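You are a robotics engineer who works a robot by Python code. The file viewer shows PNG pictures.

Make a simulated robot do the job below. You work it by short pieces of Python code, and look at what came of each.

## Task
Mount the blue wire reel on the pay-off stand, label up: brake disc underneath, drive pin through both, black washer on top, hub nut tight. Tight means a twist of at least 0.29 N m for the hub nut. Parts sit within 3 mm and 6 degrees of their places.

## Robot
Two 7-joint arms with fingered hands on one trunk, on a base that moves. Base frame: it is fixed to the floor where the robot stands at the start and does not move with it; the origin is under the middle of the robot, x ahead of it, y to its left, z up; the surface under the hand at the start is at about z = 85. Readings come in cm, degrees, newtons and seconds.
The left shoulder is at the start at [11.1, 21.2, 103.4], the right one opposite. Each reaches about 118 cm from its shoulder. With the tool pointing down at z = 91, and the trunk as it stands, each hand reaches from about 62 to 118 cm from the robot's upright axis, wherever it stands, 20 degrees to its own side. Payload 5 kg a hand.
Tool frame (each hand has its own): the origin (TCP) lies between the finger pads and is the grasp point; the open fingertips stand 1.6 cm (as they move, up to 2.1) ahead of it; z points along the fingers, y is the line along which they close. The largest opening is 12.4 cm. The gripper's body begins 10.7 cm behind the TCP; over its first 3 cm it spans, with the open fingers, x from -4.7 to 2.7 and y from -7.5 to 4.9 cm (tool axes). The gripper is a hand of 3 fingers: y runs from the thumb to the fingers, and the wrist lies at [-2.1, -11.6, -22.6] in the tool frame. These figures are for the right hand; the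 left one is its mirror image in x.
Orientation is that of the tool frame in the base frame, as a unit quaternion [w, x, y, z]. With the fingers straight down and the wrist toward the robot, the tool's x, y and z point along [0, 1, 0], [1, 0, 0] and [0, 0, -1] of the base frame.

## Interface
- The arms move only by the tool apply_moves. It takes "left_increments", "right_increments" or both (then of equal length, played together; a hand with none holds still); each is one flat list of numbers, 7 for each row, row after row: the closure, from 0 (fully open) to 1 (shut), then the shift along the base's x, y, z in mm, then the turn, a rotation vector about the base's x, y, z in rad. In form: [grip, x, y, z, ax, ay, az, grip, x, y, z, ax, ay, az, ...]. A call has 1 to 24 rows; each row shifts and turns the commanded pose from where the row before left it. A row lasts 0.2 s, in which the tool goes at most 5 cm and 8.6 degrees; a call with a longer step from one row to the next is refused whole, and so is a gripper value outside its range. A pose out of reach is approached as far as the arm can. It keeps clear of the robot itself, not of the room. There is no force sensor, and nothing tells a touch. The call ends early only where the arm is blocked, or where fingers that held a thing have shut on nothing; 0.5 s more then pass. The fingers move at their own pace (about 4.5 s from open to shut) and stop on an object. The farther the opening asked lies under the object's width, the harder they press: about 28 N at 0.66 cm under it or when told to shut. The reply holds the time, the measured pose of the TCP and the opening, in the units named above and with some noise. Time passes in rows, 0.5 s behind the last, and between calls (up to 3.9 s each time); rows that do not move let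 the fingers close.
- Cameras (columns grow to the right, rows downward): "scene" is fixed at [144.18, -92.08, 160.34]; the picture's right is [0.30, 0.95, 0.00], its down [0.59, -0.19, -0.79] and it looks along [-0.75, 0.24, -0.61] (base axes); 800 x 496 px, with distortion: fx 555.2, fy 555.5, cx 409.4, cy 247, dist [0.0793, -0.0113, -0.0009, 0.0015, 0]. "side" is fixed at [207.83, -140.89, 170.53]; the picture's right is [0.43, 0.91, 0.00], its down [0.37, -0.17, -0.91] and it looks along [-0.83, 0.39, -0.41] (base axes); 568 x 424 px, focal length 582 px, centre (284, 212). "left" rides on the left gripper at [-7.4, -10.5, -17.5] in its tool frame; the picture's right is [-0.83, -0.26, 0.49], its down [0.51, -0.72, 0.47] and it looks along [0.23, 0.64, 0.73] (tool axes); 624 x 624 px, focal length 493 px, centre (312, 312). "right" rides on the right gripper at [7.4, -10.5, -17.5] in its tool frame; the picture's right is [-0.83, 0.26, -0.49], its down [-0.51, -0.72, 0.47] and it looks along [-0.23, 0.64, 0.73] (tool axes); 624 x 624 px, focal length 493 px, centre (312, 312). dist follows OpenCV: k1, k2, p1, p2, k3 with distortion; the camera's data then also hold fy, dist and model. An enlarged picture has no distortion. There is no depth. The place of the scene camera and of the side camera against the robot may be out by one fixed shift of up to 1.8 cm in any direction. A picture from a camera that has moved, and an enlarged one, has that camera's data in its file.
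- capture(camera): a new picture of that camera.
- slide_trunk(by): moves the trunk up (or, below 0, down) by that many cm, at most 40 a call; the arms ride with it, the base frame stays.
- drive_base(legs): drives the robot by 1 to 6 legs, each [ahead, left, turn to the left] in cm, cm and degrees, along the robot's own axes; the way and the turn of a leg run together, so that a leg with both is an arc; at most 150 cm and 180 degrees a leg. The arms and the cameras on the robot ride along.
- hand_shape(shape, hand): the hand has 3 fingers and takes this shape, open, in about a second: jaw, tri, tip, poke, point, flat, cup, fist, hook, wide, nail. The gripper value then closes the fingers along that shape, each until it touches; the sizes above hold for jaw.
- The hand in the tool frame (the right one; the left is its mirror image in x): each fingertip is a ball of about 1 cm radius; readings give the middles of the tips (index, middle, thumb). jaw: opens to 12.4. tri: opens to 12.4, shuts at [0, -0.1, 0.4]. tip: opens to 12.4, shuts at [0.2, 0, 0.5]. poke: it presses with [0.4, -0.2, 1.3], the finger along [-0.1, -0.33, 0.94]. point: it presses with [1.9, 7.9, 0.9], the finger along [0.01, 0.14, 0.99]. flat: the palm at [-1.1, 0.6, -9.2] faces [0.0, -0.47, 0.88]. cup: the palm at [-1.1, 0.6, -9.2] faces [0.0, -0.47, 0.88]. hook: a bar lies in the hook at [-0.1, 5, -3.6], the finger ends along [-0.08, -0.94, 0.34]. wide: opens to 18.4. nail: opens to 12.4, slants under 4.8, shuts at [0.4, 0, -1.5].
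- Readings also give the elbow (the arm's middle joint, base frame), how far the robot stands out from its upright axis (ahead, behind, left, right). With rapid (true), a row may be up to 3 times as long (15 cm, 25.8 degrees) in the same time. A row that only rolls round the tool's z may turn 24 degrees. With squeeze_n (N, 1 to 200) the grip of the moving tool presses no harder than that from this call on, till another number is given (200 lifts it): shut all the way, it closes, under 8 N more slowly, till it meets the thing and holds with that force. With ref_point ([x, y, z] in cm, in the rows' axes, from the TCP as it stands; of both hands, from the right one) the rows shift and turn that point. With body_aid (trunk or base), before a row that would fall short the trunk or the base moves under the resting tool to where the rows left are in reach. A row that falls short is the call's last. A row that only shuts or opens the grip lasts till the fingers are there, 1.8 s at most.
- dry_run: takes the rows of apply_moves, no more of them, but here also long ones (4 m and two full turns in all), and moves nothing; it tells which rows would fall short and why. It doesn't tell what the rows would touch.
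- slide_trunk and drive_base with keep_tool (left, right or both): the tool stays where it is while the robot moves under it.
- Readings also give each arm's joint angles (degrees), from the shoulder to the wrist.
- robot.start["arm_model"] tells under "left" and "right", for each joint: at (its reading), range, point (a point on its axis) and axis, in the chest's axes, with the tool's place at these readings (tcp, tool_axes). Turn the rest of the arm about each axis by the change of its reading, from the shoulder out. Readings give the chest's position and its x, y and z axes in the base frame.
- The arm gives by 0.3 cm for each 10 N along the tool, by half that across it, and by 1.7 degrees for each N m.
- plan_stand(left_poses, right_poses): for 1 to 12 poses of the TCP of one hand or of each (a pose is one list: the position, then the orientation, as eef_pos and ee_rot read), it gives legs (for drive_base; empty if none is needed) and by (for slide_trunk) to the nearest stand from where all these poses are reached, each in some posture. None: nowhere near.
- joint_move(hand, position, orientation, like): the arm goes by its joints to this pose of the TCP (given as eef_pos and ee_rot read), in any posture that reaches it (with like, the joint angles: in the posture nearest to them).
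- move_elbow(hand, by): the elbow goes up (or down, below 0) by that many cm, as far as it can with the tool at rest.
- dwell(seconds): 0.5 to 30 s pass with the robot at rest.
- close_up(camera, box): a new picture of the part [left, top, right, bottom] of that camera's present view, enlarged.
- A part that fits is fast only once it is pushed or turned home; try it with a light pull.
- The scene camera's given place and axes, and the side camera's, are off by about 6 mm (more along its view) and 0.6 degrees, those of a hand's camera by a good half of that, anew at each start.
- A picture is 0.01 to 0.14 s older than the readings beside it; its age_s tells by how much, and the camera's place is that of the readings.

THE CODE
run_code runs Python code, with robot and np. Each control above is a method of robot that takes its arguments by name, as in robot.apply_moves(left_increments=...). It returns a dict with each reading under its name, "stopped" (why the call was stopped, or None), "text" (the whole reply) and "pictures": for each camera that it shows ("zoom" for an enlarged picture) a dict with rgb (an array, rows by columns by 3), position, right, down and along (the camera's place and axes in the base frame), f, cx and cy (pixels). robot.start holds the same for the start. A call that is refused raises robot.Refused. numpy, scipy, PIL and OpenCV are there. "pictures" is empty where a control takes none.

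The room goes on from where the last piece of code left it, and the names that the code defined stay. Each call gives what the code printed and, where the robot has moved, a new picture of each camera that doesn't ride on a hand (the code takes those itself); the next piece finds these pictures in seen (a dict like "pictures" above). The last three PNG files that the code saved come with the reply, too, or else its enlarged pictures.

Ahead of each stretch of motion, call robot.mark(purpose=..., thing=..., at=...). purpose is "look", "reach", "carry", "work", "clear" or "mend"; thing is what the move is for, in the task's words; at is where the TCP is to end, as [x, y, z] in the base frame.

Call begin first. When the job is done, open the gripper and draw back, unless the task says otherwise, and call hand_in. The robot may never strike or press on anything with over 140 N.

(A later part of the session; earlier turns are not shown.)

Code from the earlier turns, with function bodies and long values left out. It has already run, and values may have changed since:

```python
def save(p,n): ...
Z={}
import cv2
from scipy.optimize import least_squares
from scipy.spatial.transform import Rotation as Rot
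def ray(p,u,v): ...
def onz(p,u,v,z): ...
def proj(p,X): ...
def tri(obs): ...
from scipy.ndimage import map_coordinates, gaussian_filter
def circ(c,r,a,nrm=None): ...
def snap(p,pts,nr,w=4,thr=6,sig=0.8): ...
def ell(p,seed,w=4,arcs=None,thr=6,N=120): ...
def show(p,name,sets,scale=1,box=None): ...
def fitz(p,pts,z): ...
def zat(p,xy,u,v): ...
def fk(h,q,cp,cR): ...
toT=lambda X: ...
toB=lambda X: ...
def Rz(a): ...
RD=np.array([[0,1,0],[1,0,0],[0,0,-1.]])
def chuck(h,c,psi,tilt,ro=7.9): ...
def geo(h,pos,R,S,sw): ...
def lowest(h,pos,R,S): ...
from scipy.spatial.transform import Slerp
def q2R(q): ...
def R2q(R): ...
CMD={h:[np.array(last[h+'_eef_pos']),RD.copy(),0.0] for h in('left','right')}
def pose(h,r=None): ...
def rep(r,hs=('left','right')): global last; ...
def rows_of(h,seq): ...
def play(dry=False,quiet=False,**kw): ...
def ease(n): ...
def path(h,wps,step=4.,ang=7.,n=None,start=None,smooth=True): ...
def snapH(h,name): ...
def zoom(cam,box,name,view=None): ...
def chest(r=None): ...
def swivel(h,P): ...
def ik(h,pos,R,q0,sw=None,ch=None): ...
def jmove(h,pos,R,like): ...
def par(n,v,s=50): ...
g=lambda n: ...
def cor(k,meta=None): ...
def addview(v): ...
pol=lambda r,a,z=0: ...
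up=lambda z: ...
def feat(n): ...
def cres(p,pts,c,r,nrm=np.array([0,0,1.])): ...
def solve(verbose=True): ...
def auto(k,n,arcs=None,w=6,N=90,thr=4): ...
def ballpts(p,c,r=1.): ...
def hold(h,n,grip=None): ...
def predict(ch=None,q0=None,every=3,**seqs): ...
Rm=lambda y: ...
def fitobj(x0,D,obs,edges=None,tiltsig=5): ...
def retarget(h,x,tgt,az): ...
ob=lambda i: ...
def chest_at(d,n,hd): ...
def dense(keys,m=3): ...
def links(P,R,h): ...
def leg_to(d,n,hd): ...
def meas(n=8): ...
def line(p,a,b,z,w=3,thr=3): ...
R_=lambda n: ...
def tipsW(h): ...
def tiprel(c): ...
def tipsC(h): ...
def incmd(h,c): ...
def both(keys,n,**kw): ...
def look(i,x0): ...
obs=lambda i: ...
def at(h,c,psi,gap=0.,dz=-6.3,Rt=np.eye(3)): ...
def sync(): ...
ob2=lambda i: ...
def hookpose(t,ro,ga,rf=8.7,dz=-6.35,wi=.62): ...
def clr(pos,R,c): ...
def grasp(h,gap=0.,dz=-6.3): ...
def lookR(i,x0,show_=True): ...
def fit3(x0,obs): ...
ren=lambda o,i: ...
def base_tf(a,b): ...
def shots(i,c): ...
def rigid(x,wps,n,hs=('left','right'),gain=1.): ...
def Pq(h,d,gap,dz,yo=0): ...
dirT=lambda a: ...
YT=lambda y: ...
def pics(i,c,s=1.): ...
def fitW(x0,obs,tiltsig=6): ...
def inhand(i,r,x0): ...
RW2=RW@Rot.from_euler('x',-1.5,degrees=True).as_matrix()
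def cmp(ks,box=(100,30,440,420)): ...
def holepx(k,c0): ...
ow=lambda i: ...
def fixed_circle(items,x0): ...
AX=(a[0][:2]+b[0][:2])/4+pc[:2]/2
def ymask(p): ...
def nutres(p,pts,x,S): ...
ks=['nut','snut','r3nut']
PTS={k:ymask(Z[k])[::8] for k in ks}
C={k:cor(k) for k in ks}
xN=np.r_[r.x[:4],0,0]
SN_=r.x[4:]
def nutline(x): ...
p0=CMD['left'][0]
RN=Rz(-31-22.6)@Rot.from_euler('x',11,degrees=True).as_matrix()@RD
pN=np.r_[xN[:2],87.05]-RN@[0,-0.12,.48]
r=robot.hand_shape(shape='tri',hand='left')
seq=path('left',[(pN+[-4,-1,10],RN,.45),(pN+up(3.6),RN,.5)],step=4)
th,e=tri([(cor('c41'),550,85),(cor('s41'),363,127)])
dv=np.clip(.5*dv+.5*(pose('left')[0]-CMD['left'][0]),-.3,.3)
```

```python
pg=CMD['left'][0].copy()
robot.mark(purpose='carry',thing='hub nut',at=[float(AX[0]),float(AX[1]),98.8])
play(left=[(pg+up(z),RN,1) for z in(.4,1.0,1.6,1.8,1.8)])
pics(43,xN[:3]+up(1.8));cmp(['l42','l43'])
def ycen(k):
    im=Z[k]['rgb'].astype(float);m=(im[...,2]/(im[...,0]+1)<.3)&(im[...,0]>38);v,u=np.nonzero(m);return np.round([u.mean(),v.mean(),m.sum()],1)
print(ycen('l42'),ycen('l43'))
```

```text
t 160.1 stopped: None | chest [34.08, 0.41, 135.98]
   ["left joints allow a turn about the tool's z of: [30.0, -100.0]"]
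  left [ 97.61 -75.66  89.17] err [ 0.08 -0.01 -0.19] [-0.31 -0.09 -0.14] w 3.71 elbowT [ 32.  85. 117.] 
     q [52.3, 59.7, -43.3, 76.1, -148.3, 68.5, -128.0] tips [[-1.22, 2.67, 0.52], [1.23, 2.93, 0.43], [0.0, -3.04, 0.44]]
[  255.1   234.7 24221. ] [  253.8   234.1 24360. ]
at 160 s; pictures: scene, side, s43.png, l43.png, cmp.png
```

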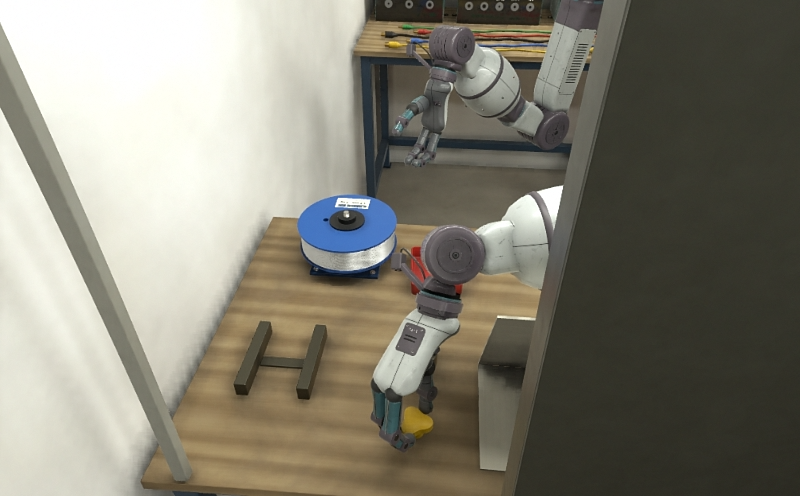

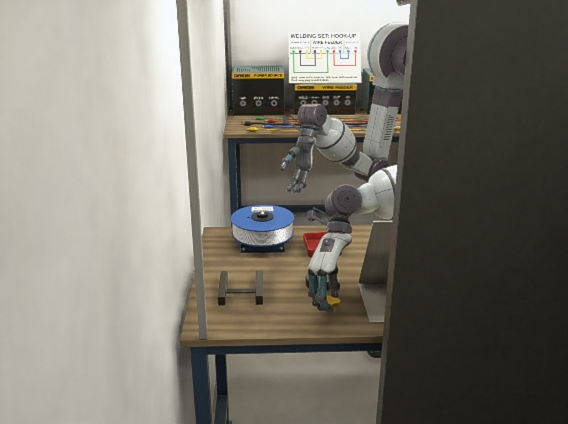

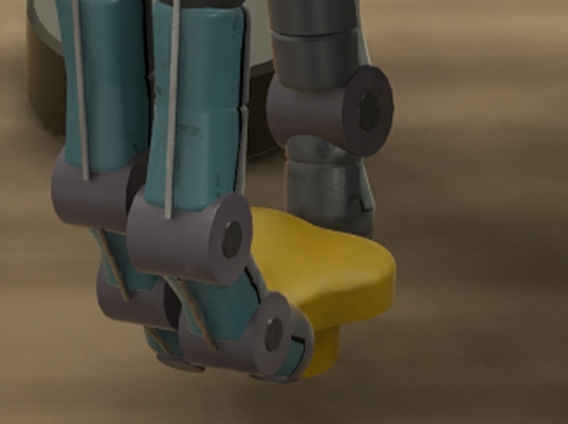

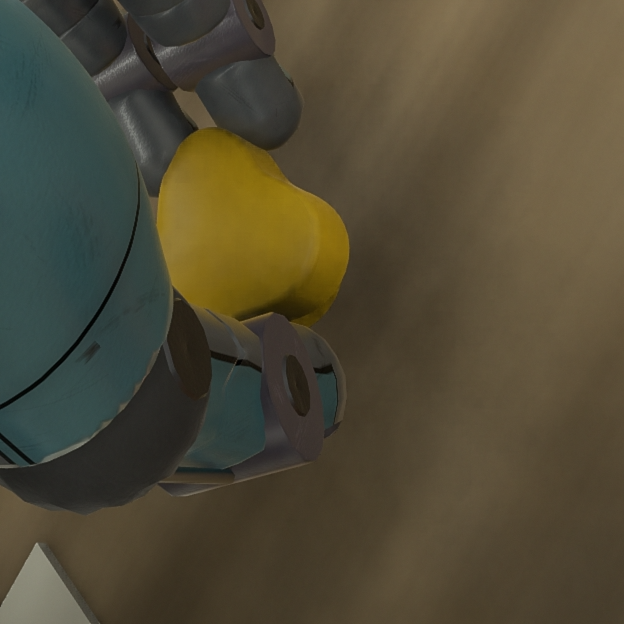

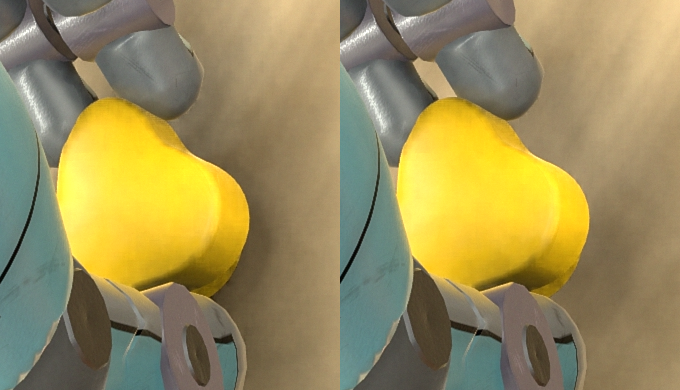

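```python
for sw in(70,90,105,120):
    q=np.array([70,50,-60,100,-130,70,-120.]);o=[]
    for ys in(range(-60,-181,-30),range(-30,211,30)):
        qq=ik('left',np.r_[AX,98.3],YT(-50),q,sw)[0]
        for y in ys:
            qq,e,P=ik('left',np.r_[AX,98.3],YT(y),qq,sw);o.append((y,qq.round().astype(int).tolist(),round(e,1),round(swivel('left',P)),round(P[3][2])))
    print('sw',sw)
    for t in sorted(o): print('  ',t)
```

```text
sw 70
   (-180, [110, 28, -147, 55, -164, -71, -128], np.float64(12.3), 142, 138)
   (-150, [126, 41, -147, 104, -111, 5, -172], np.float64(12.7), 132, 148)
   (-120, [122, 46, -137, 99, -91, 19, -172], np.float64(3.7), 123, 145)
   (-90, [64, 50, -56, 101, -128, 64, -154], np.float64(0.0), 70, 117)
   (-60, [67, 47, -60, 104, -145, 79, -119], np.float64(0.0), 70, 116)
   (-30, [71, 41, -65, 101, -150, 99, -91], np.float64(0.0), 70, 117)
   (0, [75, 34, -68, 93, -146, 115, -66], np.float64(0.0), 70, 117)
   (30, [91, 31, -90, 81, -117, 115, -31], np.float64(0.0), 89, 127)
   (60, [96, 26, -97, 69, -96, 115, -7], np.float64(0.0), 95, 130)
   (90, [95, 25, -95, 59, -82, 115, 16], np.float64(0.0), 94, 129)
   (120, [88, 26, -78, 54, -80, 115, 42], np.float64(0.0), 79, 125)
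   (150, [81, 31, -66, 58, -78, 106, 69], np.float64(0.0), 70, 121)
   (180, [77, 38, -62, 68, -76, 89, 96], np.float64(0.0), 70, 120)
   (210, [72, 45, -59, 81, -83, 71, 126], np.float64(0.0), 70, 119)
sw 90
   (-180, [110, 28, -147, 55, -164, -71, -128], np.float64(12.3), 142, 138)
   (-150, [126, 41, -147, 104, -111, 5, -172], np.float64(12.7), 132, 148)
   (-120, [122, 45, -138, 99, -91, 18, -172], np.float64(3.7), 124, 145)
   (-90, [87, 54, -87, 101, -122, 51, -143], np.float64(0.0), 90, 128)
   (-60, [89, 51, -90, 104, -137, 69, -106], np.float64(0.0), 90, 128)
   (-30, [90, 44, -91, 101, -137, 89, -78], np.float64(0.0), 90, 128)
   (0, [92, 37, -92, 93, -129, 105, -54], np.float64(0.0), 90, 128)
   (30, [92, 31, -92, 81, -116, 114, -30], np.float64(0.0), 90, 128)
   (60, [96, 26, -97, 69, -96, 115, -7], np.float64(0.0), 95, 130)
   (90, [95, 25, -95, 58, -82, 115, 16], np.float64(0.0), 94, 129)
   (120, [93, 27, -90, 54, -71, 110, 41], np.float64(0.0), 90, 128)
   (150, [92, 33, -89, 58, -61, 97, 66], np.float64(0.0), 90, 128)
   (180, [91, 41, -88, 68, -59, 78, 92], np.float64(0.0), 90, 128)
   (210, [89, 49, -87, 81, -67, 58, 122], np.float64(0.0), 90, 128)
sw 105
   (-180, [110, 28, -147, 55, -164, -71, -128], np.float64(12.3), 142, 138)
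   (-150, [126, 41, -147, 104, -111, 5, -172], np.float64(12.7), 132, 148)
   (-120, [123, 45, -138, 99, -90, 17, -172], np.float64(3.7), 124, 145)
   (-90, [106, 53, -112, 101, -119, 40, -134], np.float64(0.0), 105, 136)
   (-60, [106, 48, -113, 104, -132, 60, -96], np.float64(0.0), 105, 136)
   (-30, [105, 42, -112, 101, -129, 80, -70], np.float64(0.0), 105, 136)
   (0, [104, 35, -110, 93, -118, 95, -48], np.float64(0.0), 105, 135)
   (30, [103, 29, -109, 81, -103, 105, -27], np.float64(0.0), 105, 135)
   (60, [102, 25, -108, 69, -88, 109, -6], np.float64(0.0), 105, 134)
   (90, [101, 24, -107, 58, -73, 110, 15], np.float64(0.0), 105, 133)
   (120, [100, 26, -107, 54, -59, 104, 38], np.float64(0.0), 105, 132)
   (150, [100, 32, -107, 58, -49, 91, 61], np.float64(0.0), 105, 133)
   (180, [101, 40, -107, 68, -45, 71, 86], np.float64(0.0), 105, 134)
   (210, [103, 47, -109, 81, -52, 50, 116], np.float64(0.0), 105, 135)
sw 120
   (-180, [110, 28, -147, 55, -164, -71, -128], np.float64(12.3), 142, 138)
   (-150, [126, 41, -147, 104, -111, 5, -172], np.float64(12.7), 132, 148)
   (-120, [123, 45, -139, 99, -90, 17, -172], np.float64(3.7), 125, 146)
   (-90, [120, 46, -133, 101, -118, 30, -124], np.float64(0.0), 120, 144)
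   (-60, [120, 42, -132, 104, -129, 51, -86], np.float64(0.0), 120, 144)
   (-30, [118, 36, -130, 101, -122, 70, -63], np.float64(0.0), 120, 144)
   (0, [115, 30, -127, 93, -108, 85, -43], np.float64(0.0), 120, 143)
   (30, [113, 25, -125, 81, -92, 95, -25], np.float64(0.0), 120, 141)
   (60, [110, 22, -124, 69, -76, 101, -8], np.float64(0.0), 120, 139)
   (90, [107, 21, -123, 58, -61, 103, 12], np.float64(0.0), 120, 137)
   (120, [106, 23, -123, 54, -47, 98, 33], np.float64(0.0), 120, 137)
   (150, [108, 29, -124, 58, -36, 86, 56], np.float64(0.0), 120, 137)
   (180, [111, 36, -126, 68, -30, 66, 79], np.float64(0.0), 120, 139)
   (210, [115, 43, -129, 81, -34, 43, 106], np.float64(0.0), 120, 141)
at 160 s; pictures: none, as the robot has not moved
```

```python
RNy=lambda y:Rz(y+31)@RN
offN=RN.T@(xN[:3]+[0,-.05,0]-(pg+[.15,-.12,-.05]));print(offN)
ERR=np.array([.08,-.08,-.05])
def nutpose(y,top,ax=None): R=RNy(y);return np.r_[AX if ax is None else ax,top]-R@offN-ERR,R
p1=CMD['left'][0]+[-4,-1,5]
play(left=path('left',[(p1,RNy(-18),1)],step=2.5),quiet=True)
r=robot.move_elbow(hand='left',by=19);rep(r,['left'])
seq=path('left',[(np.r_[(p1[:2]*.55+AX*.45),101],RNy(45),1),(nutpose(135,101)[0],RNy(135),1),(*nutpose(150,99.7),1)],ang=8.0)
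stroke=[(*nutpose(y,98.7),1) for y in range(140,-91,-10)]
predict(left=seq+stroke,right=hold('right',len(seq)+24),every=6)
if play(dry=True,left=seq+stroke): play(left=seq)
pics(44,np.r_[AX,98]);print(ycen('l44'))
```

```text
[ 0.25 -0.05 -0.13]
t 164.3 stopped: None | chest [34.11, 0.4, 135.96]
  left [ 93.58 -76.92  94.27] err [ 0.05 -0.27 -0.09] [-0.16  0.06  0.02] w 3.75 elbowT [ 35.  77. 136.] 
     q [107.2, 59.7, -120.8, 78.1, -124.2, 65.6, -96.3] tips [[-1.22, 2.67, 0.52], [1.23, 2.93, 0.43], [-0.08, -3.18, 0.28]]
0  l e0.0 q[108, 59, -121, 79, -123, 69, -93] sw113 el[35, 76, 136] wall27 tab17 sign10 r e0.0 q[18, -1, -16, 129, 15, -107, 171] sw1 el[-48, 69, 88] wall31 tab99 sign64 arms 46
6  l e0.0 q[111, 43, -123, 71, -99, 97, -55] sw116 el[29, 64, 139] wall16 tab21 sign18 r e0.0 q[18, -1, -16, 129, 15, -107, 171] sw1 el[-48, 69, 88] wall31 tab99 sign64 arms 42
12  l e0.0 q[107, 32, -118, 56, -70, 109, -15] sw115 el[24, 57, 137] wall11 tab23 sign27 r e0.0 q[18, -1, -16, 129, 15, -107, 171] sw1 el[-48, 69, 88] wall31 tab99 sign64 arms 39
18  l e0.0 q[104, 33, -110, 58, -48, 98, 33] sw108 el[24, 57, 135] wall11 tab23 sign31 r e0.0 q[18, -1, -16, 129, 15, -107, 171] sw1 el[-48, 69, 88] wall31 tab99 sign64 arms 35
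24  l e0.0 q[104, 32, -114, 59, -44, 92, 37] sw111 el[23, 57, 135] wall11 tab21 sign31 r e0.0 q[18, -1, -16, 129, 15, -107, 171] sw1 el[-48, 69, 88] wall31 tab99 sign64 arms 32
30  l e0.0 q[107, 22, -120, 58, -66, 106, -11] sw118 el[17, 51, 137] wall6 tab21 sign39 r e0.0 q[18, -1, -16, 129, 15, -107, 171] sw1 el[-48, 69, 88] wall31 tab99 sign64 arms 32
36  l e0.0 q[115, 23, -129, 81, -93, 92, -49] sw124 el[18, 53, 143] wall8 tab21 sign41 r e0.0 q[18, -1, -16, 129, 15, -107, 171] sw1 el[-48, 69, 88] wall31 tab99 sign64 arms 27
42  l e0.0 q[123, 32, -137, 101, -121, 63, -80] sw128 el[23, 59, 148] wall17 tab21 sign40 r e0.0 q[18, -1, -16, 129, 15, -107, 171] sw1 el[-48, 69, 88] wall31 tab99 sign64 arms 22
46  l e0.0 q[127, 38, -144, 104, -131, 34, -108] sw130 el[27, 64, 149] wall18 tab21 sign37 r e0.0 q[18, -1, -16, 129, 15, -107, 171] sw1 el[-48, 69, 88] wall31 tab99 sign64 arms 22
every row is in reach
left fingertips at the last pose, as now bent (base frame): [[49.8, -77.1, 97.9], [51.9, -78.1, 98.3], [53.0, -72.1, 98.3]]
t 169.4 stopped: None | chest [33.99, 0.3, 135.84]
   ["left joints allow a turn about the tool's z of: [250.0, -100.0]"]
  left [ 52.19 -74.92  99.62] err [-0.04 -0.25  0.04] [0.33 0.02 0.06] w 3.75 elbowT [ 27.  61. 133.] 
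     q [100.1, 38.4, -102.8, 65.7, -47.6, 84.0, 57.3] tips [[-1.22, 2.67, 0.52], [1.23, 2.93, 0.43], [-0.08, -3.18, 0.28]]
[  246.7   230.2 25135. ]
at 169 s; pictures: scene, side, c44.png, s44.png, l44.png
```

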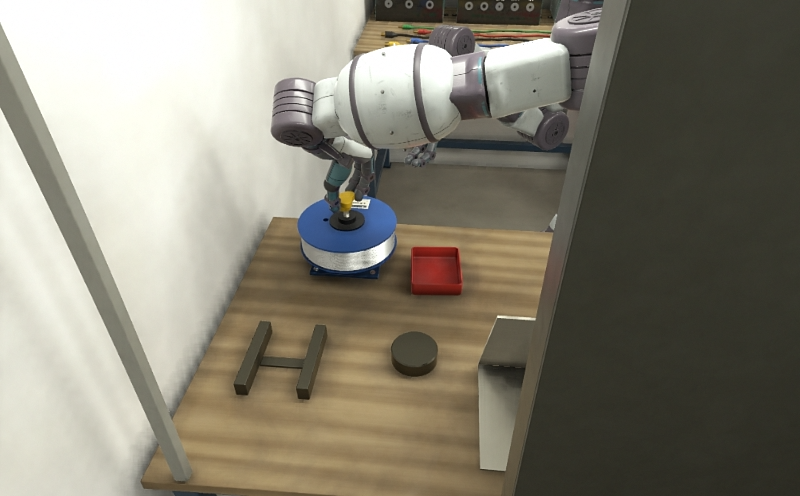

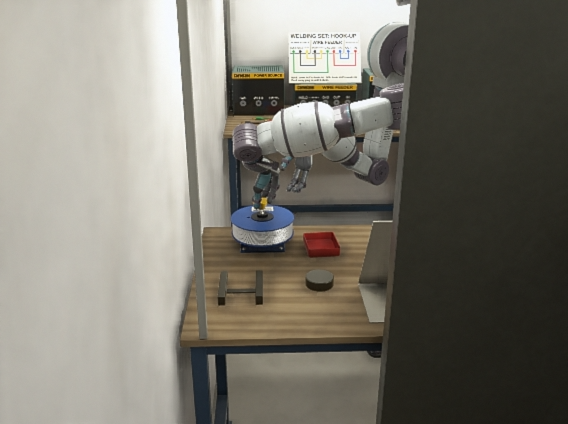

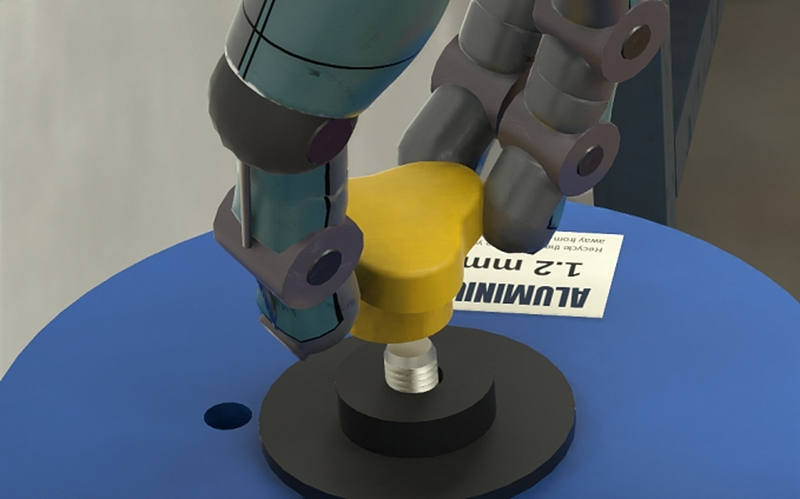

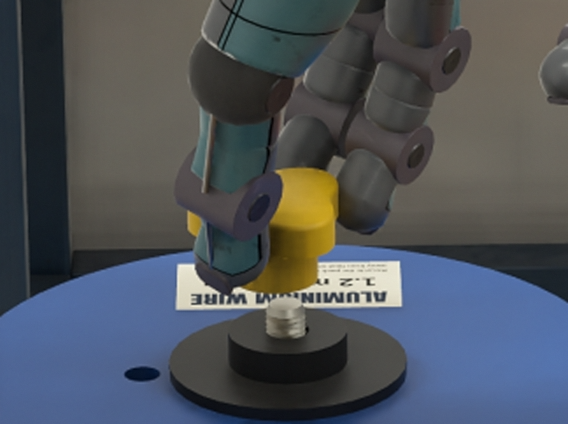

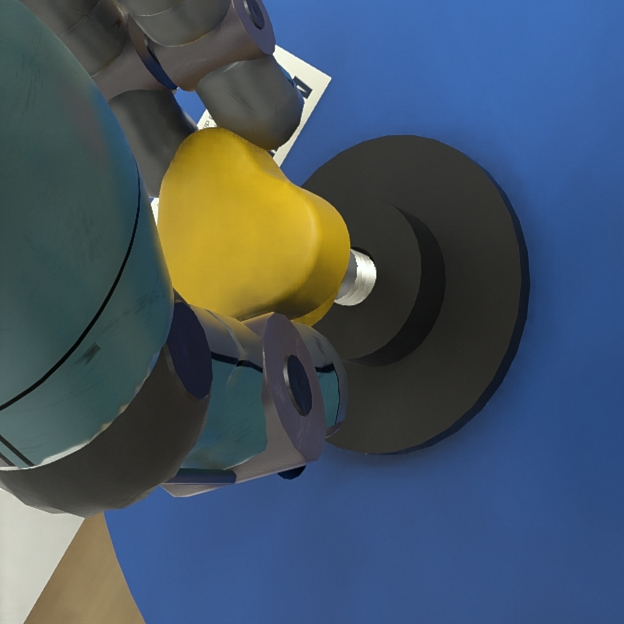

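```python
def fitN(ks,x0,tiltsig=2.,draw=True,xysig=1.):
    P={k:ymask(Z[k])[::4] for k in ks};C={k:cor(k) for k in ks};x0=np.array(x0,float);x=x0.copy()
    for s in(.15,.06,.03):
        r=least_squares(lambda v:np.concatenate([nutres(C[k],P[k],v,SN_) for k in ks]+[v[4:]/tiltsig*.03,(v[:2]-x0[:2])/xysig*.03]),x,loss='cauchy' if s>.1 else 'arctan',f_scale=s,x_scale=[.1,.1,.1,2,2,2]);x=r.x
    if draw:
        for k in ks: show(Z[k],'o_'+k+'.png',[P[k],proj(C[k],nutline(x))])
    print('nut',x,'inl %.2f'%np.mean(np.abs(r.fun)<.04));return x
xn=fitN(['c44','s44'],[*AX,99.7,124,0,0]);print(AX)
```

```text
nut [ 52.01 -75.15 100.05 122.22  -2.77  -1.1 ] inl 0.41
[ 52.16 -74.93]
at 169 s; pictures: o_c44.png, o_s44.png
```

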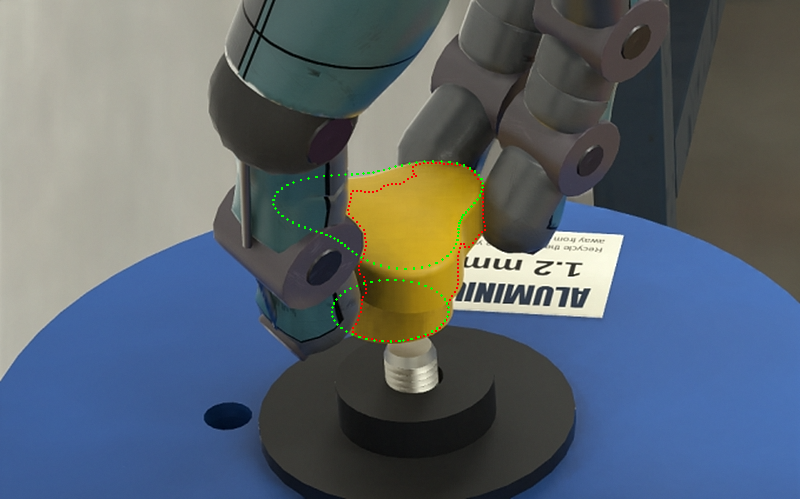

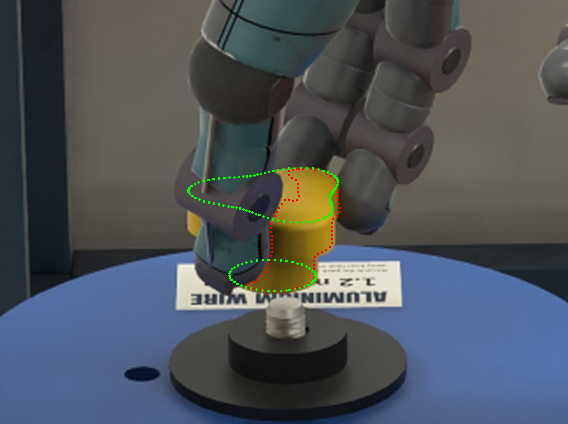

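```python
def ymask(p):
    im=gaussian_filter(p['rgb'].astype(float),(1,1,0));r,g_,b=im[...,0],im[...,1],im[...,2]
    th=.31 if p.get('wood') else .5
    m=((b/(r+1)<th)&(r>45)&(g_/(r+1)>.6)).astype(np.uint8)
    m=cv2.morphologyEx(m,cv2.MORPH_OPEN,np.ones((5,5),np.uint8));cs=cv2.findContours(m,cv2.RETR_EXTERNAL,cv2.CHAIN_APPROX_NONE)[0]
    return np.vstack([c[:,0] for c in cs if cv2.contourArea(c)>120]).astype(float)
for k in('c42','s42','c43','s43','l42','l43','l41'): Z[k]['wood']=1
x42=fitN(['c42','s42'],xN,draw=False);x43=fitN(['c43','s43'],xN+[0,0,1.8,0,0,0],draw=False)
xa=fitN(['c44','s44'],[*AX,99.8,124,0,0]);xb=fitN(['c44','s44'],[*AX,99.8,124,0,0],tiltsig=.05,draw=False)
wl=fitW([*AX,94.6,0,0],[('l44','top',[(250,300)]),('l44','bot',[(340,100)])],tiltsig=.05)
nl=fitN(['l44'],[wl[0]-.1,wl[1]-.25,wl[2]+5.3,124,0,0],tiltsig=.05)
o=cor('l44')['position'];v=nl[:3]-o;n2=o+v*(wl[2]+(xb[2]-94.6)-o[2])/v[2];print('hand cam: nut-washer',n2-wl[:3])
wf=fitW([*AX,94.6,0,0],[('c44','top',[(150,220),(310,30)]),('s44','bot',[(20,160)]),('s44','top',[(170,215),(325,10)])],tiltsig=.05)
```

```text
nut [ 97.97 -75.7   87.76 -58.47  -0.1   -0.91] inl 0.49
nut [ 97.9  -75.65  89.51 -58.86  -1.37  -1.75] inl 0.48
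nut [ 52.05 -75.18 100.04 123.42   0.56  -1.43] inl 0.47
nut [ 52.06 -75.18 100.05 123.75   0.01  -1.14] inl 0.48
fitW [ 51.77 -74.47  94.59  -0.01  -0.02] 0.47
nut [ 51.53 -74.73  99.87 124.67  -0.    -0.  ] inl 0.51
hand cam: nut-washer [-0.08 -0.29  5.45]
fitW [ 52.16 -74.87  94.62  -0.01   0.01] 0.11
at 169 s; pictures: o_l44.png, o_c44.png, o_s44.png
```

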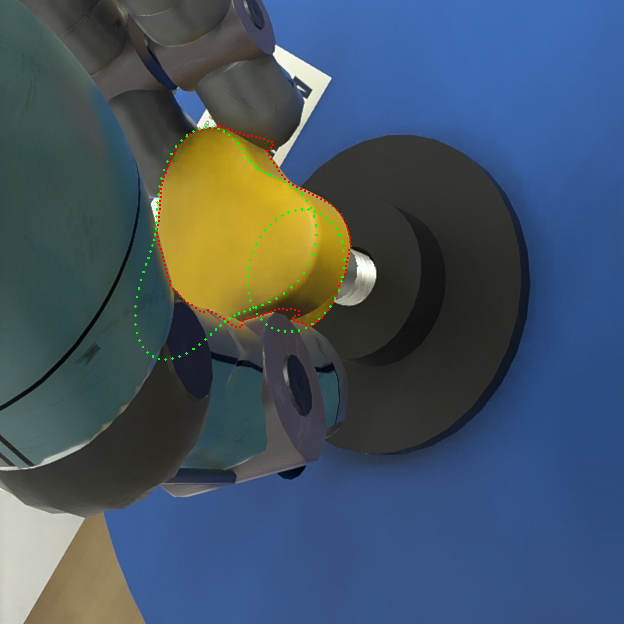

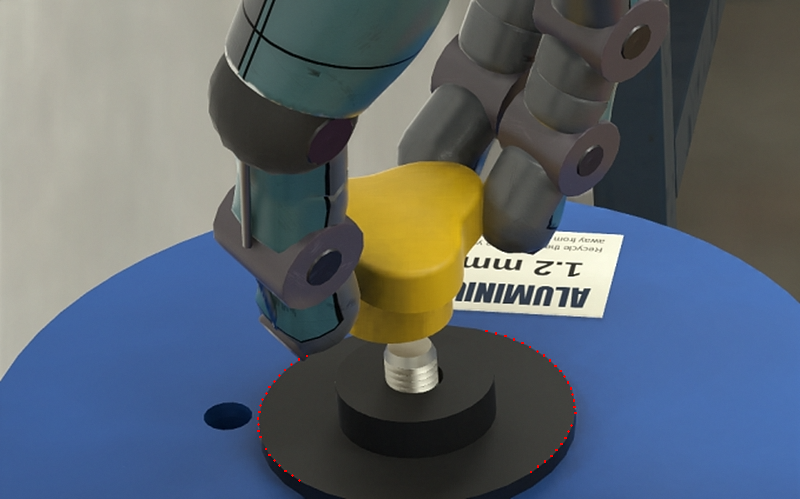

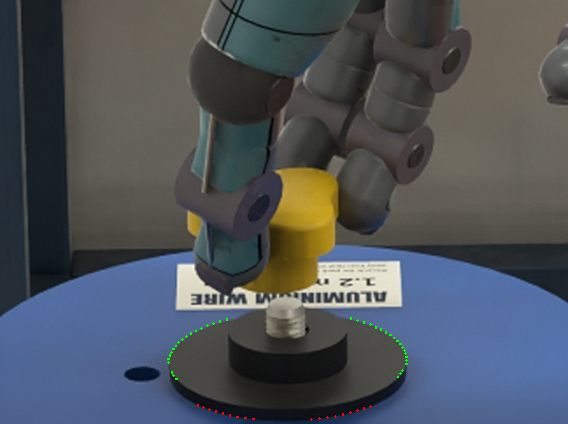

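```python
offN=RN.T@np.array([.25,.28,0]);ERR=np.array([.10,-.22,.47])
print(nutpose(150,100.05)[0]-CMD['left'][0])
play(left=path('left',[(*nutpose(150,99.5),1),(*nutpose(150,98.6),1)],n=6,smooth=False))
pics(45,np.r_[AX,98]);xn=fitN(['c45','s45'],[*AX,98.8,124,0,0],tiltsig=.3);save(Z['l45'],'l45.png')
```

```text
[0.08 0.25 0.  ]
t 170.9 stopped: None | chest [34.05, 0.49, 135.84]
   ["left joints allow a turn about the tool's z of: [250.0, -100.0]"]
  left [ 52.38 -74.53  98.49] err [ 0.08 -0.11  0.36] [ 0.12 -0.04  0.23] w 3.74 elbowT [ 27.  61. 132.] 
     q [99.2, 38.5, -102.8, 65.7, -48.1, 83.2, 56.8] tips [[-1.26, 2.58, 0.57], [1.27, 2.8, 0.44], [-0.08, -3.2, 0.43]]
nut [ 52.3  -74.98  98.8  123.92   1.43  -0.03] inl 0.41
at 171 s; pictures: scene, side, o_c45.png, o_s45.png, l45.png
```

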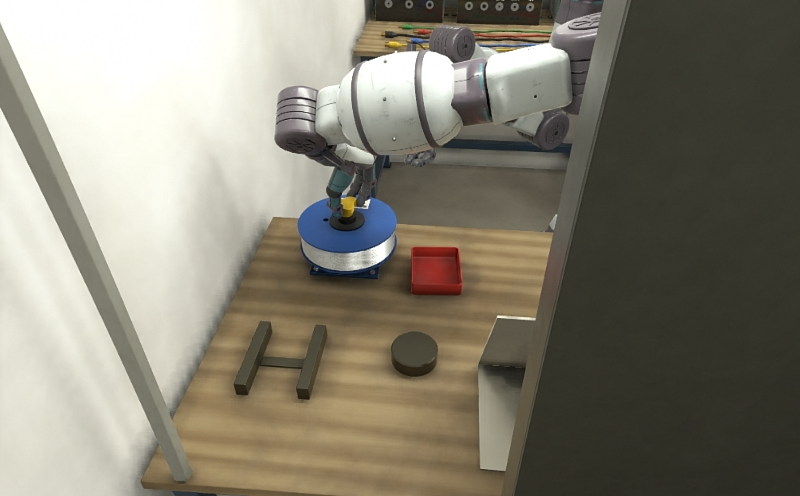

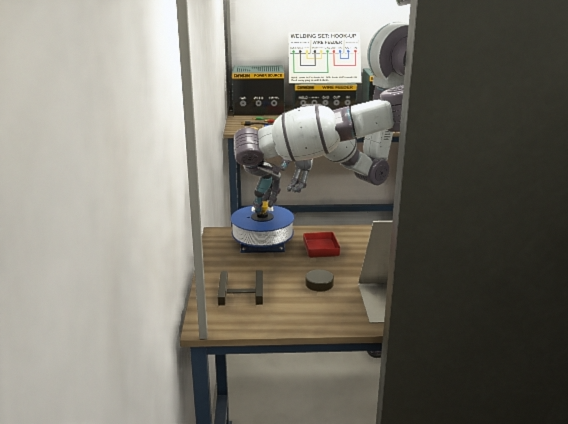

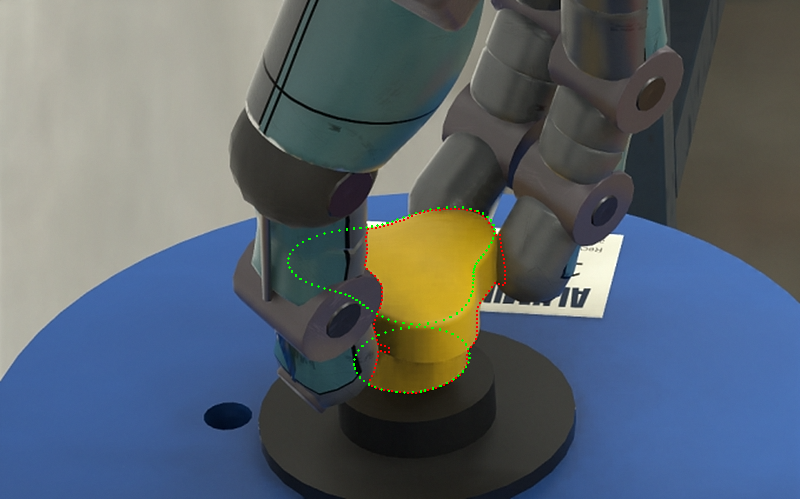

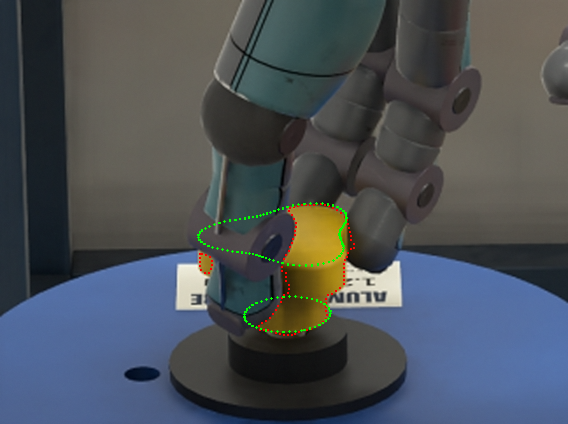

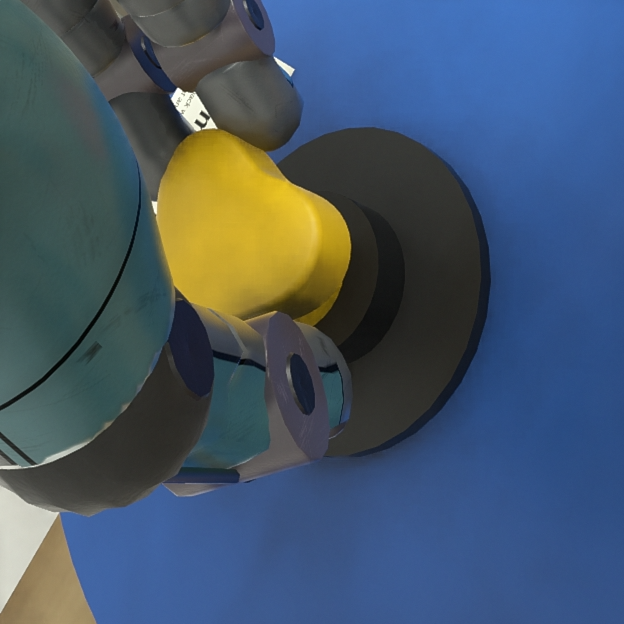

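```python
import inspect
print(offN,ERR,AX)
def ease_(n):
    t=np.arange(1,n+1)/n
    return t
print(ease(31))
ys=150-240*ease(31);print(np.diff(np.r_[150,ys]).round(1))
seq=[(*nutpose(y,98.6-(150-y)/240*0.10),1.) for y in ys]
predict(left=seq,every=3)
play(left=seq,dry=True)
print(np.array([s[0] for s in seq])[::3])
```

```text
[ 0.36 -0.08  0.07] [ 0.1  -0.22  0.47] [ 52.16 -74.93]
[0.01 0.04 0.07 0.11 0.14 0.18 0.21 0.24 0.28 0.31 0.35 0.38 0.41 0.45 0.48 0.52 0.55 0.59 0.62 0.65 0.69 0.72 0.76 0.79 0.82 0.86 0.89 0.93 0.96
 0.99 1.  ]
[-3.3 -6.5 -8.2 -8.2 -8.2 -8.2 -8.2 -8.2 -8.2 -8.2 -8.2 -8.2 -8.2 -8.2 -8.2 -8.2 -8.2 -8.2 -8.2 -8.2 -8.2 -8.2 -8.2 -8.2 -8.2 -8.2 -8.2 -8.2 -8.2
 -6.5 -3.3]
0  l e0.0 q[99, 38, -103, 65, -48, 85, 54] sw102 el[26, 61, 132] wall14 tab20 sign27
3  l e0.0 q[99, 31, -104, 58, -53, 98, 35] sw103 el[23, 57, 132] wall10 tab20 sign31
6  l e0.0 q[101, 26, -109, 54, -60, 106, 13] sw107 el[20, 54, 133] wall7 tab20 sign35
9  l e0.0 q[103, 23, -113, 57, -70, 109, -7] sw110 el[18, 52, 134] wall6 tab20 sign37
12  l e0.0 q[106, 23, -117, 64, -80, 107, -24] sw114 el[18, 52, 136] wall6 tab20 sign38
15  l e0.0 q[109, 24, -120, 74, -91, 101, -40] sw116 el[19, 53, 138] wall6 tab20 sign39
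18  l e0.0 q[112, 26, -123, 84, -102, 93, -54] sw118 el[20, 54, 141] wall10 tab20 sign39
21  l e0.0 q[116, 29, -128, 93, -112, 81, -67] sw121 el[22, 56, 143] wall15 tab20 sign39
24  l e0.0 q[119, 33, -132, 100, -122, 67, -81] sw123 el[24, 59, 145] wall17 tab20 sign39
27  l e0.0 q[122, 38, -135, 104, -130, 51, -97] sw124 el[27, 63, 146] wall17 tab20 sign37
30  l e0.0 q[127, 38, -144, 104, -132, 34, -108] sw130 el[27, 64, 149] wall18 tab20 sign36
every row is in reach
left fingertips at the last pose, as now bent (base frame): [[49.7, -76.8, 97.3], [51.9, -77.9, 97.9], [52.9, -71.9, 97.6]]
[[ 52.32 -74.44  98.13]
 [ 52.4  -74.56  98.12]
 [ 52.43 -74.72  98.11]
 [ 52.39 -74.87  98.1 ]
 [ 52.3  -75.    98.09]
 [ 52.15 -75.07  98.08]
 [ 52.   -75.08  98.07]
 [ 51.85 -75.02  98.06]
 [ 51.74 -74.9   98.05]
 [ 51.68 -74.75  98.04]
 [ 51.69 -74.64  98.03]]
at 171 s; pictures: scene, side
```

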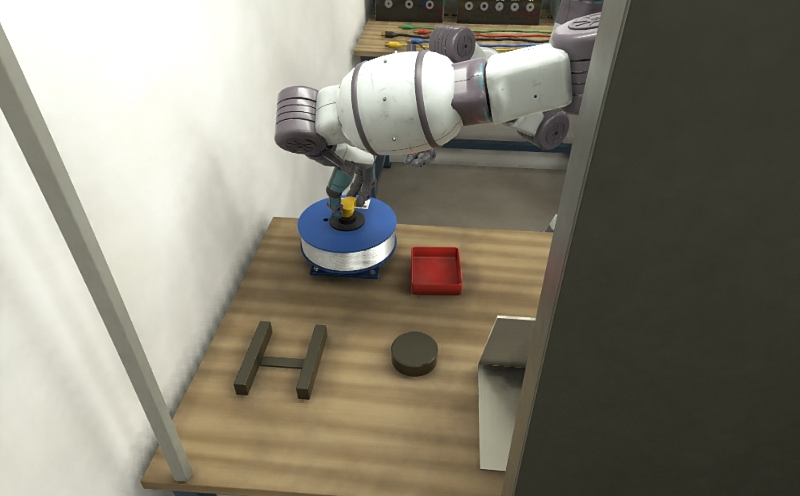

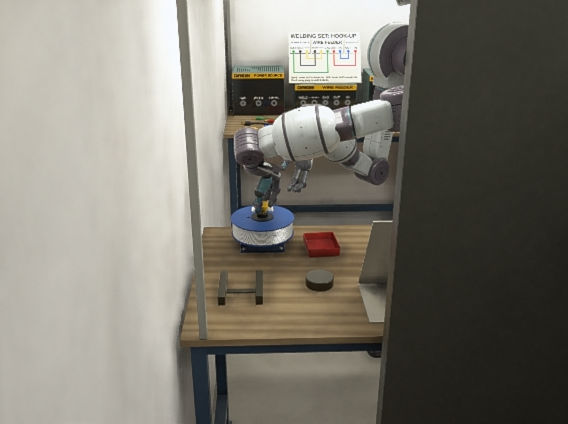

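```python
ys=150-120*ease(16);print(np.diff(np.r_[150,ys]).round(2))
ys=150-119*ease(16)
seq=[(*nutpose(y,98.6-(150-y)/240*0.10),1.) for y in ys]
robot.mark(purpose='work',thing='hub nut',at=[float(v) for v in nutpose(-90,98.5)[0]])
r=play(left=seq)
pics(46,np.r_[AX,97.5])
x=fitN(['c46','s46'],[*AX,98.75,5,0,0],tiltsig=.3)
```

```text
[-3.33 -6.67 -8.33 -8.33 -8.33 -8.33 -8.33 -8.33 -8.33 -8.33 -8.33 -8.33 -8.33 -8.33 -6.67 -3.33]
t 174.4 stopped: None | chest [34.08, 0.35, 135.96]
   ["left joints allow a turn about the tool's z of: [130.0, -220.0]"]
  left [ 52.35 -75.21  98.46] err [ 0.16 -0.15  0.38] [-0.08 -0.17  0.06] w 3.7 elbowT [ 18.  52. 138.] 
     q [108.7, 23.1, -120.6, 71.5, -87.6, 101.8, -36.8] tips [[-1.26, 2.58, 0.57], [1.31, 2.81, 0.49], [-0.07, -3.1, 0.38]]
nut [ 52.31 -74.95  98.78   2.28   0.03  -0.8 ] inl 0.32
at 174 s; pictures: scene, side, l46.png, o_c46.png, o_s46.png
```

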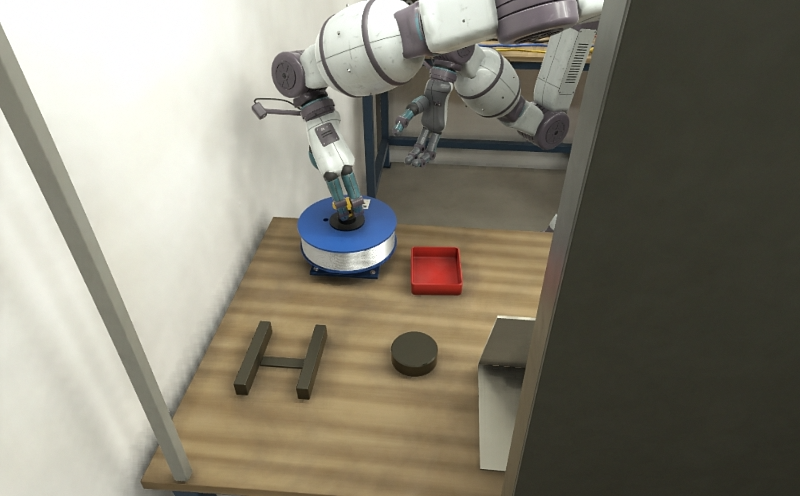

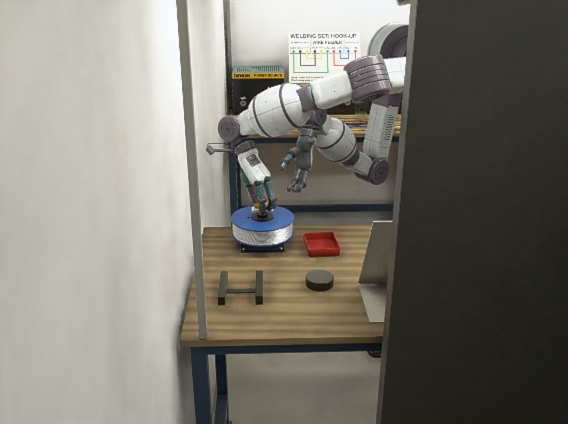

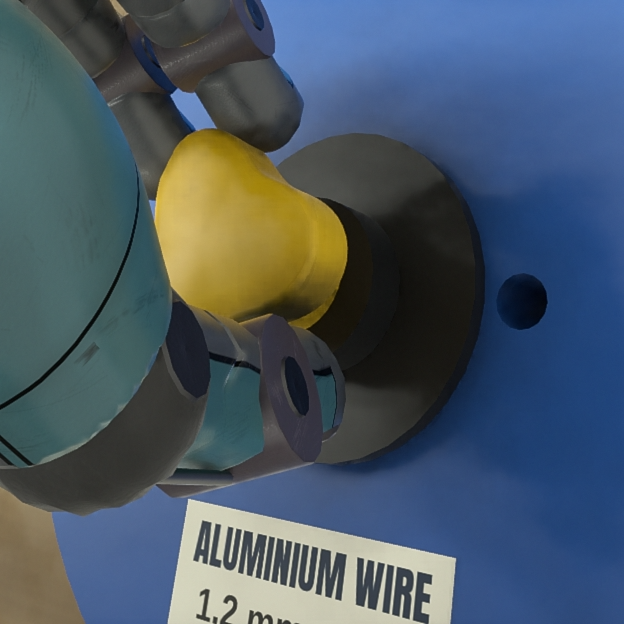

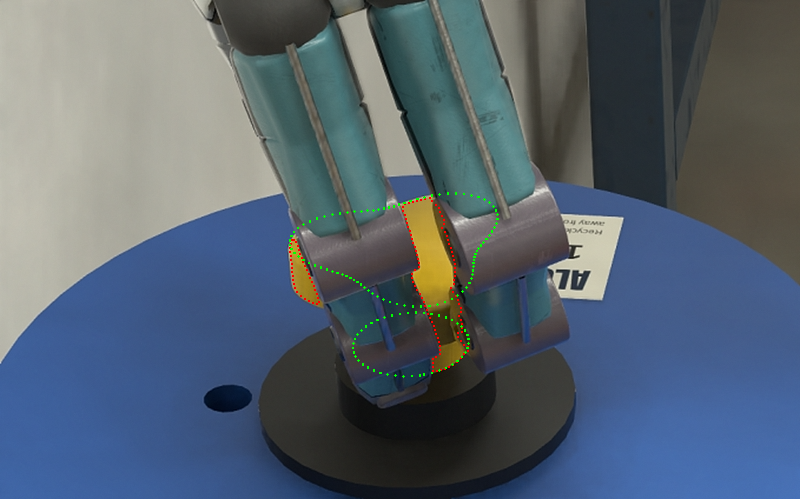

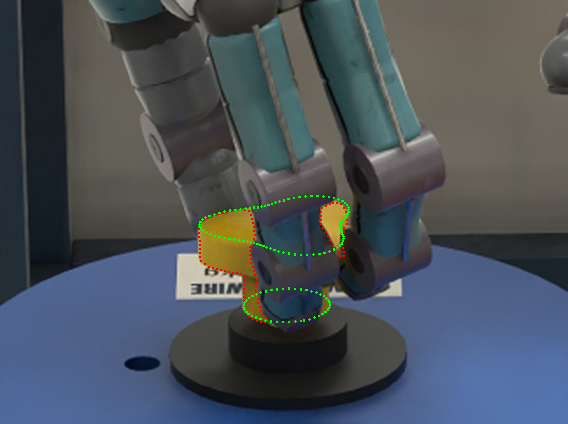

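```python
ys=31-119*ease(16)
seq=[(*nutpose(y,98.6-(150-y)/240*0.10),1.) for y in ys]
cw=[toT(p+R@np.array([-7.4,-10.5,-17.5]))[1] for p,R,g in [CMD['left']]+seq];ww=[toT(p+R@np.array([2.1,-11.6,-22.6]))[1] for p,R,g in [CMD['left']]+seq]
print(np.round(cw,1),np.round(ww,1),toT(np.r_[AX,98]))
if min(cw)>3.5:
    r=play(left=seq)
    pics(47,np.r_[AX,97.5])
    x=fitN(['c47','s47'],[*AX,98.7,5,0,0],tiltsig=.3)
```

```text
[ 7.2  7.4  8.   9.  10.2 11.7 13.4 15.3 17.3 19.4 21.6 23.8 25.9 28.  29.9 31.3 32. ] [13.8 14.3 15.4 16.9 18.4 20.1 21.8 23.5 25.2 26.8 28.3 29.6 30.8 31.9 32.7 33.2 33.4] [13.41 21.8  98.  ]
t 178.0 stopped: None | chest [34.09, 0.32, 135.91]
   ["left joints allow a turn about the tool's z of: [30.0, -320.0]"]
  left [ 51.69 -74.8   98.44] err [ 0.   -0.15  0.41] [-0.38 -0.25 -0.04] w 3.83 elbowT [ 31.  68. 140.] 
     q [113.9, 46.7, -123.5, 104.6, -131.7, 46.7, -120.0] tips [[-1.26, 2.58, 0.57], [1.31, 2.81, 0.49], [-0.11, -3.22, 0.29]]
nut [ 52.13 -74.91  98.57   7.02  -0.99  -0.  ] inl 0.63
at 178 s; pictures: scene, side, l47.png, o_c47.png, o_s47.png
```

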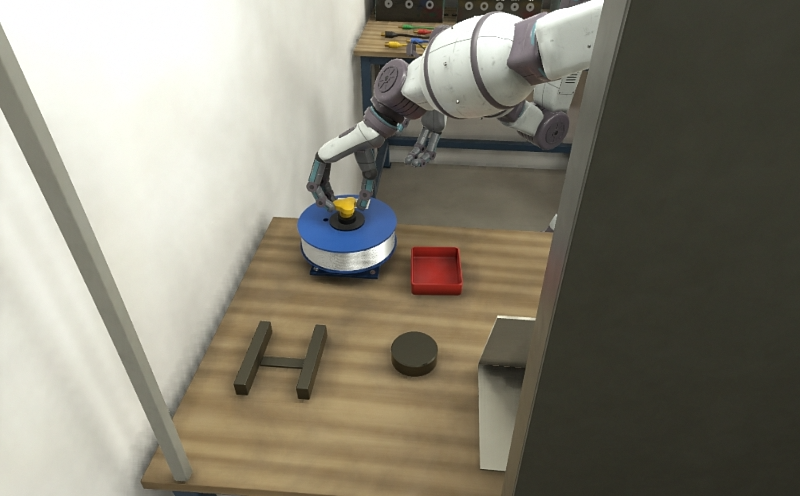

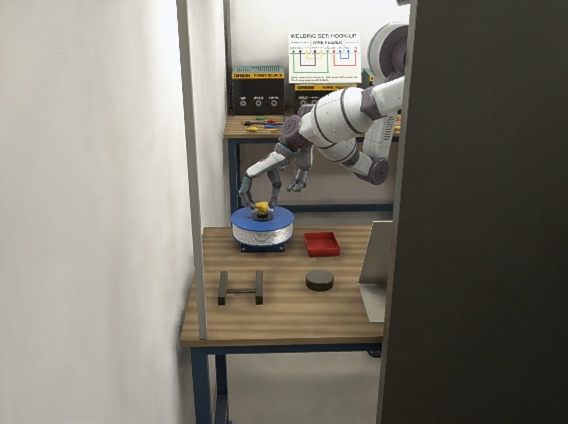

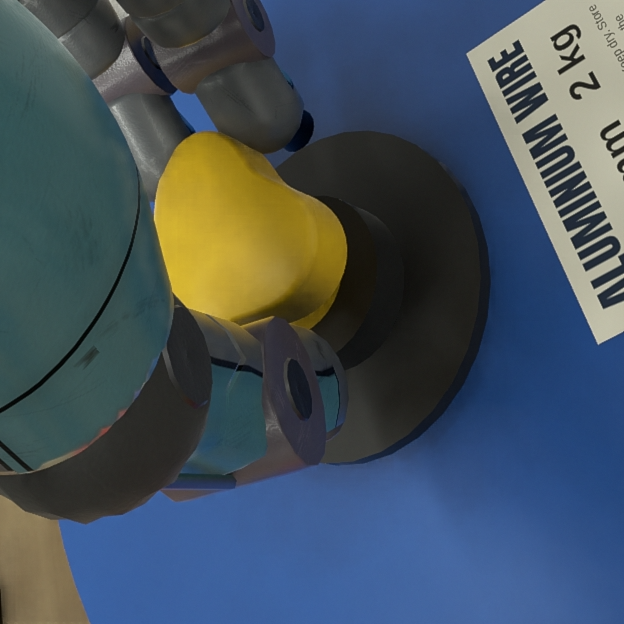

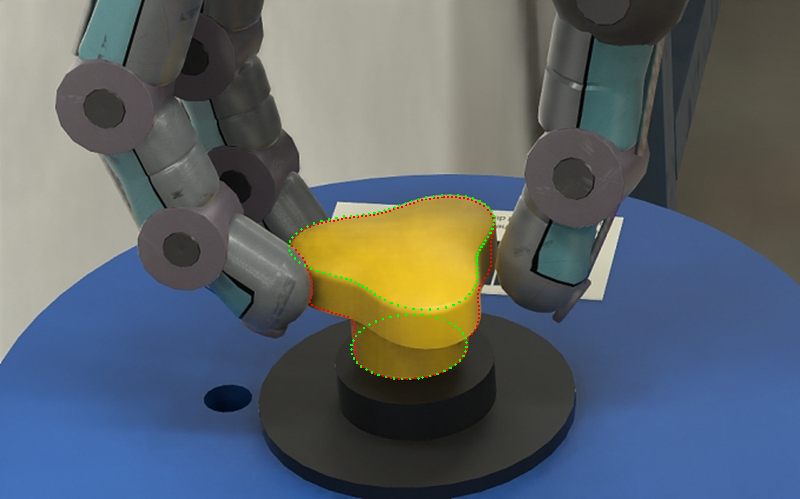

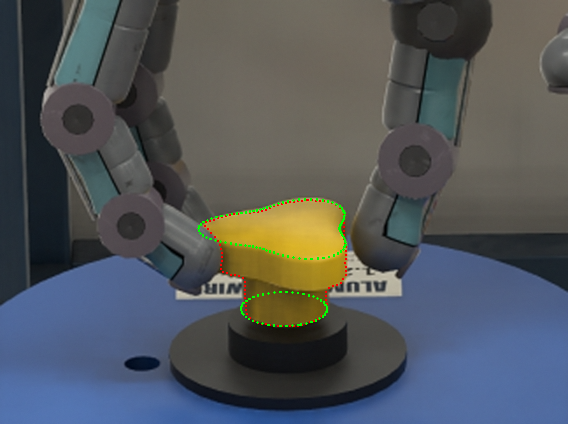

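```python
EC=np.array([0.07,-0.15,0.2])
def upose(y,top): return np.r_[52.14,-74.91,top-0.15]-EC,YT(y)
G=0.42
p0,R0,_=CMD['left']
back=[(p0,R0,G)]
pu,Ru=upose(-88+12,98.57)
sl=Slerp([0,1],Rot.from_matrix([R0,Ru]))
for t in(.5,1.): back.append((p0+(pu-p0)*t,sl(t).as_matrix(),G))
st=np.array([15,22,23.5,23.5,23.5,23.5,23.5,23.5,22,17,9]);st=st/st.sum()*(149.6+76);print(st)
for y in -76+np.cumsum(st): back.append((*upose(y,98.57),G))
rows=np.array(rows_of('left',back)).reshape(-1,7);print(np.c_[rows[:,:4],np.degrees(rows[:,4:]),np.degrees(np.linalg.norm(rows[:,4:],axis=1))])
predict(left=back,every=1);play(left=back,dry=True)
```

```text
[14.97 21.96 23.46 23.46 23.46 23.46 23.46 23.46 21.96 16.97  8.98]
[[ 0.42  0.    0.    0.    0.    0.    0.    0.  ]
 [ 0.42  1.92 -0.56  0.95  1.39  5.33  5.98  8.13]
 [ 0.42  1.92 -0.56  0.95  1.39  5.33  5.98  8.13]
 [ 0.42  0.    0.    0.   -0.   -0.   14.97 14.97]
 [ 0.42  0.    0.    0.    0.    0.   21.96 21.96]
 [ 0.42  0.    0.    0.    0.    0.   23.46 23.46]
 [ 0.42  0.    0.    0.    0.    0.   23.46 23.46]
 [ 0.42  0.    0.    0.    0.    0.   23.46 23.46]
 [ 0.42  0.    0.    0.    0.    0.   23.46 23.46]
 [ 0.42  0.    0.    0.    0.    0.   23.46 23.46]
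 [ 0.42  0.    0.    0.    0.    0.   23.46 23.46]
 [ 0.42  0.    0.    0.    0.    0.   21.96 21.96]
 [ 0.42  0.    0.    0.    0.    0.   16.97 16.97]
 [ 0.42  0.    0.    0.    0.    0.    8.98  8.98]]
0  l e0.0 q[114, 47, -124, 105, -132, 47, -120] sw113 el[31, 67, 140] wall18 tab20 sign31
1  l e0.0 q[113, 48, -122, 104, -130, 46, -115] sw111 el[31, 68, 139] wall18 tab20 sign30
2  l e0.0 q[111, 50, -120, 104, -128, 46, -110] sw110 el[32, 69, 139] wall18 tab20 sign30
3  l e0.0 q[110, 47, -118, 105, -132, 57, -94] sw109 el[31, 68, 138] wall18 tab20 sign30
4  l e0.0 q[109, 43, -117, 103, -130, 73, -75] sw109 el[29, 64, 138] wall19 tab20 sign31
5  l e0.0 q[107, 38, -115, 98, -122, 86, -57] sw108 el[27, 61, 137] wall17 tab20 sign32
6  l e0.0 q[105, 33, -112, 91, -113, 97, -41] sw106 el[24, 57, 136] wall12 tab20 sign33
7  l e0.0 q[103, 29, -108, 81, -103, 106, -26] sw104 el[22, 55, 134] wall9 tab20 sign34
8  l e0.0 q[100, 26, -104, 72, -93, 111, -10] sw102 el[20, 54, 132] wall8 tab20 sign35
9  l e0.0 q[98, 25, -100, 63, -84, 113, 7] sw99 el[19, 53, 131] wall7 tab20 sign35
10  l e0.0 q[96, 25, -97, 57, -75, 112, 26] sw96 el[19, 53, 130] wall6 tab20 sign34
11  l e0.0 q[97, 27, -98, 55, -63, 105, 43] sw98 el[21, 54, 130] wall7 tab20 sign33
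12  l e0.0 q[99, 30, -103, 57, -54, 96, 55] sw102 el[22, 56, 132] wall9 tab20 sign32
13  l e0.0 q[99, 32, -104, 59, -50, 91, 62] sw103 el[24, 57, 132] wall10 tab20 sign31
every row is in reach
left fingertips at the last pose, as now bent (base frame): [[51.5, -72.1, 97.9], [49.4, -73.5, 97.9], [54.1, -77.4, 98.0]]
at 178 s; pictures: scene, side
```

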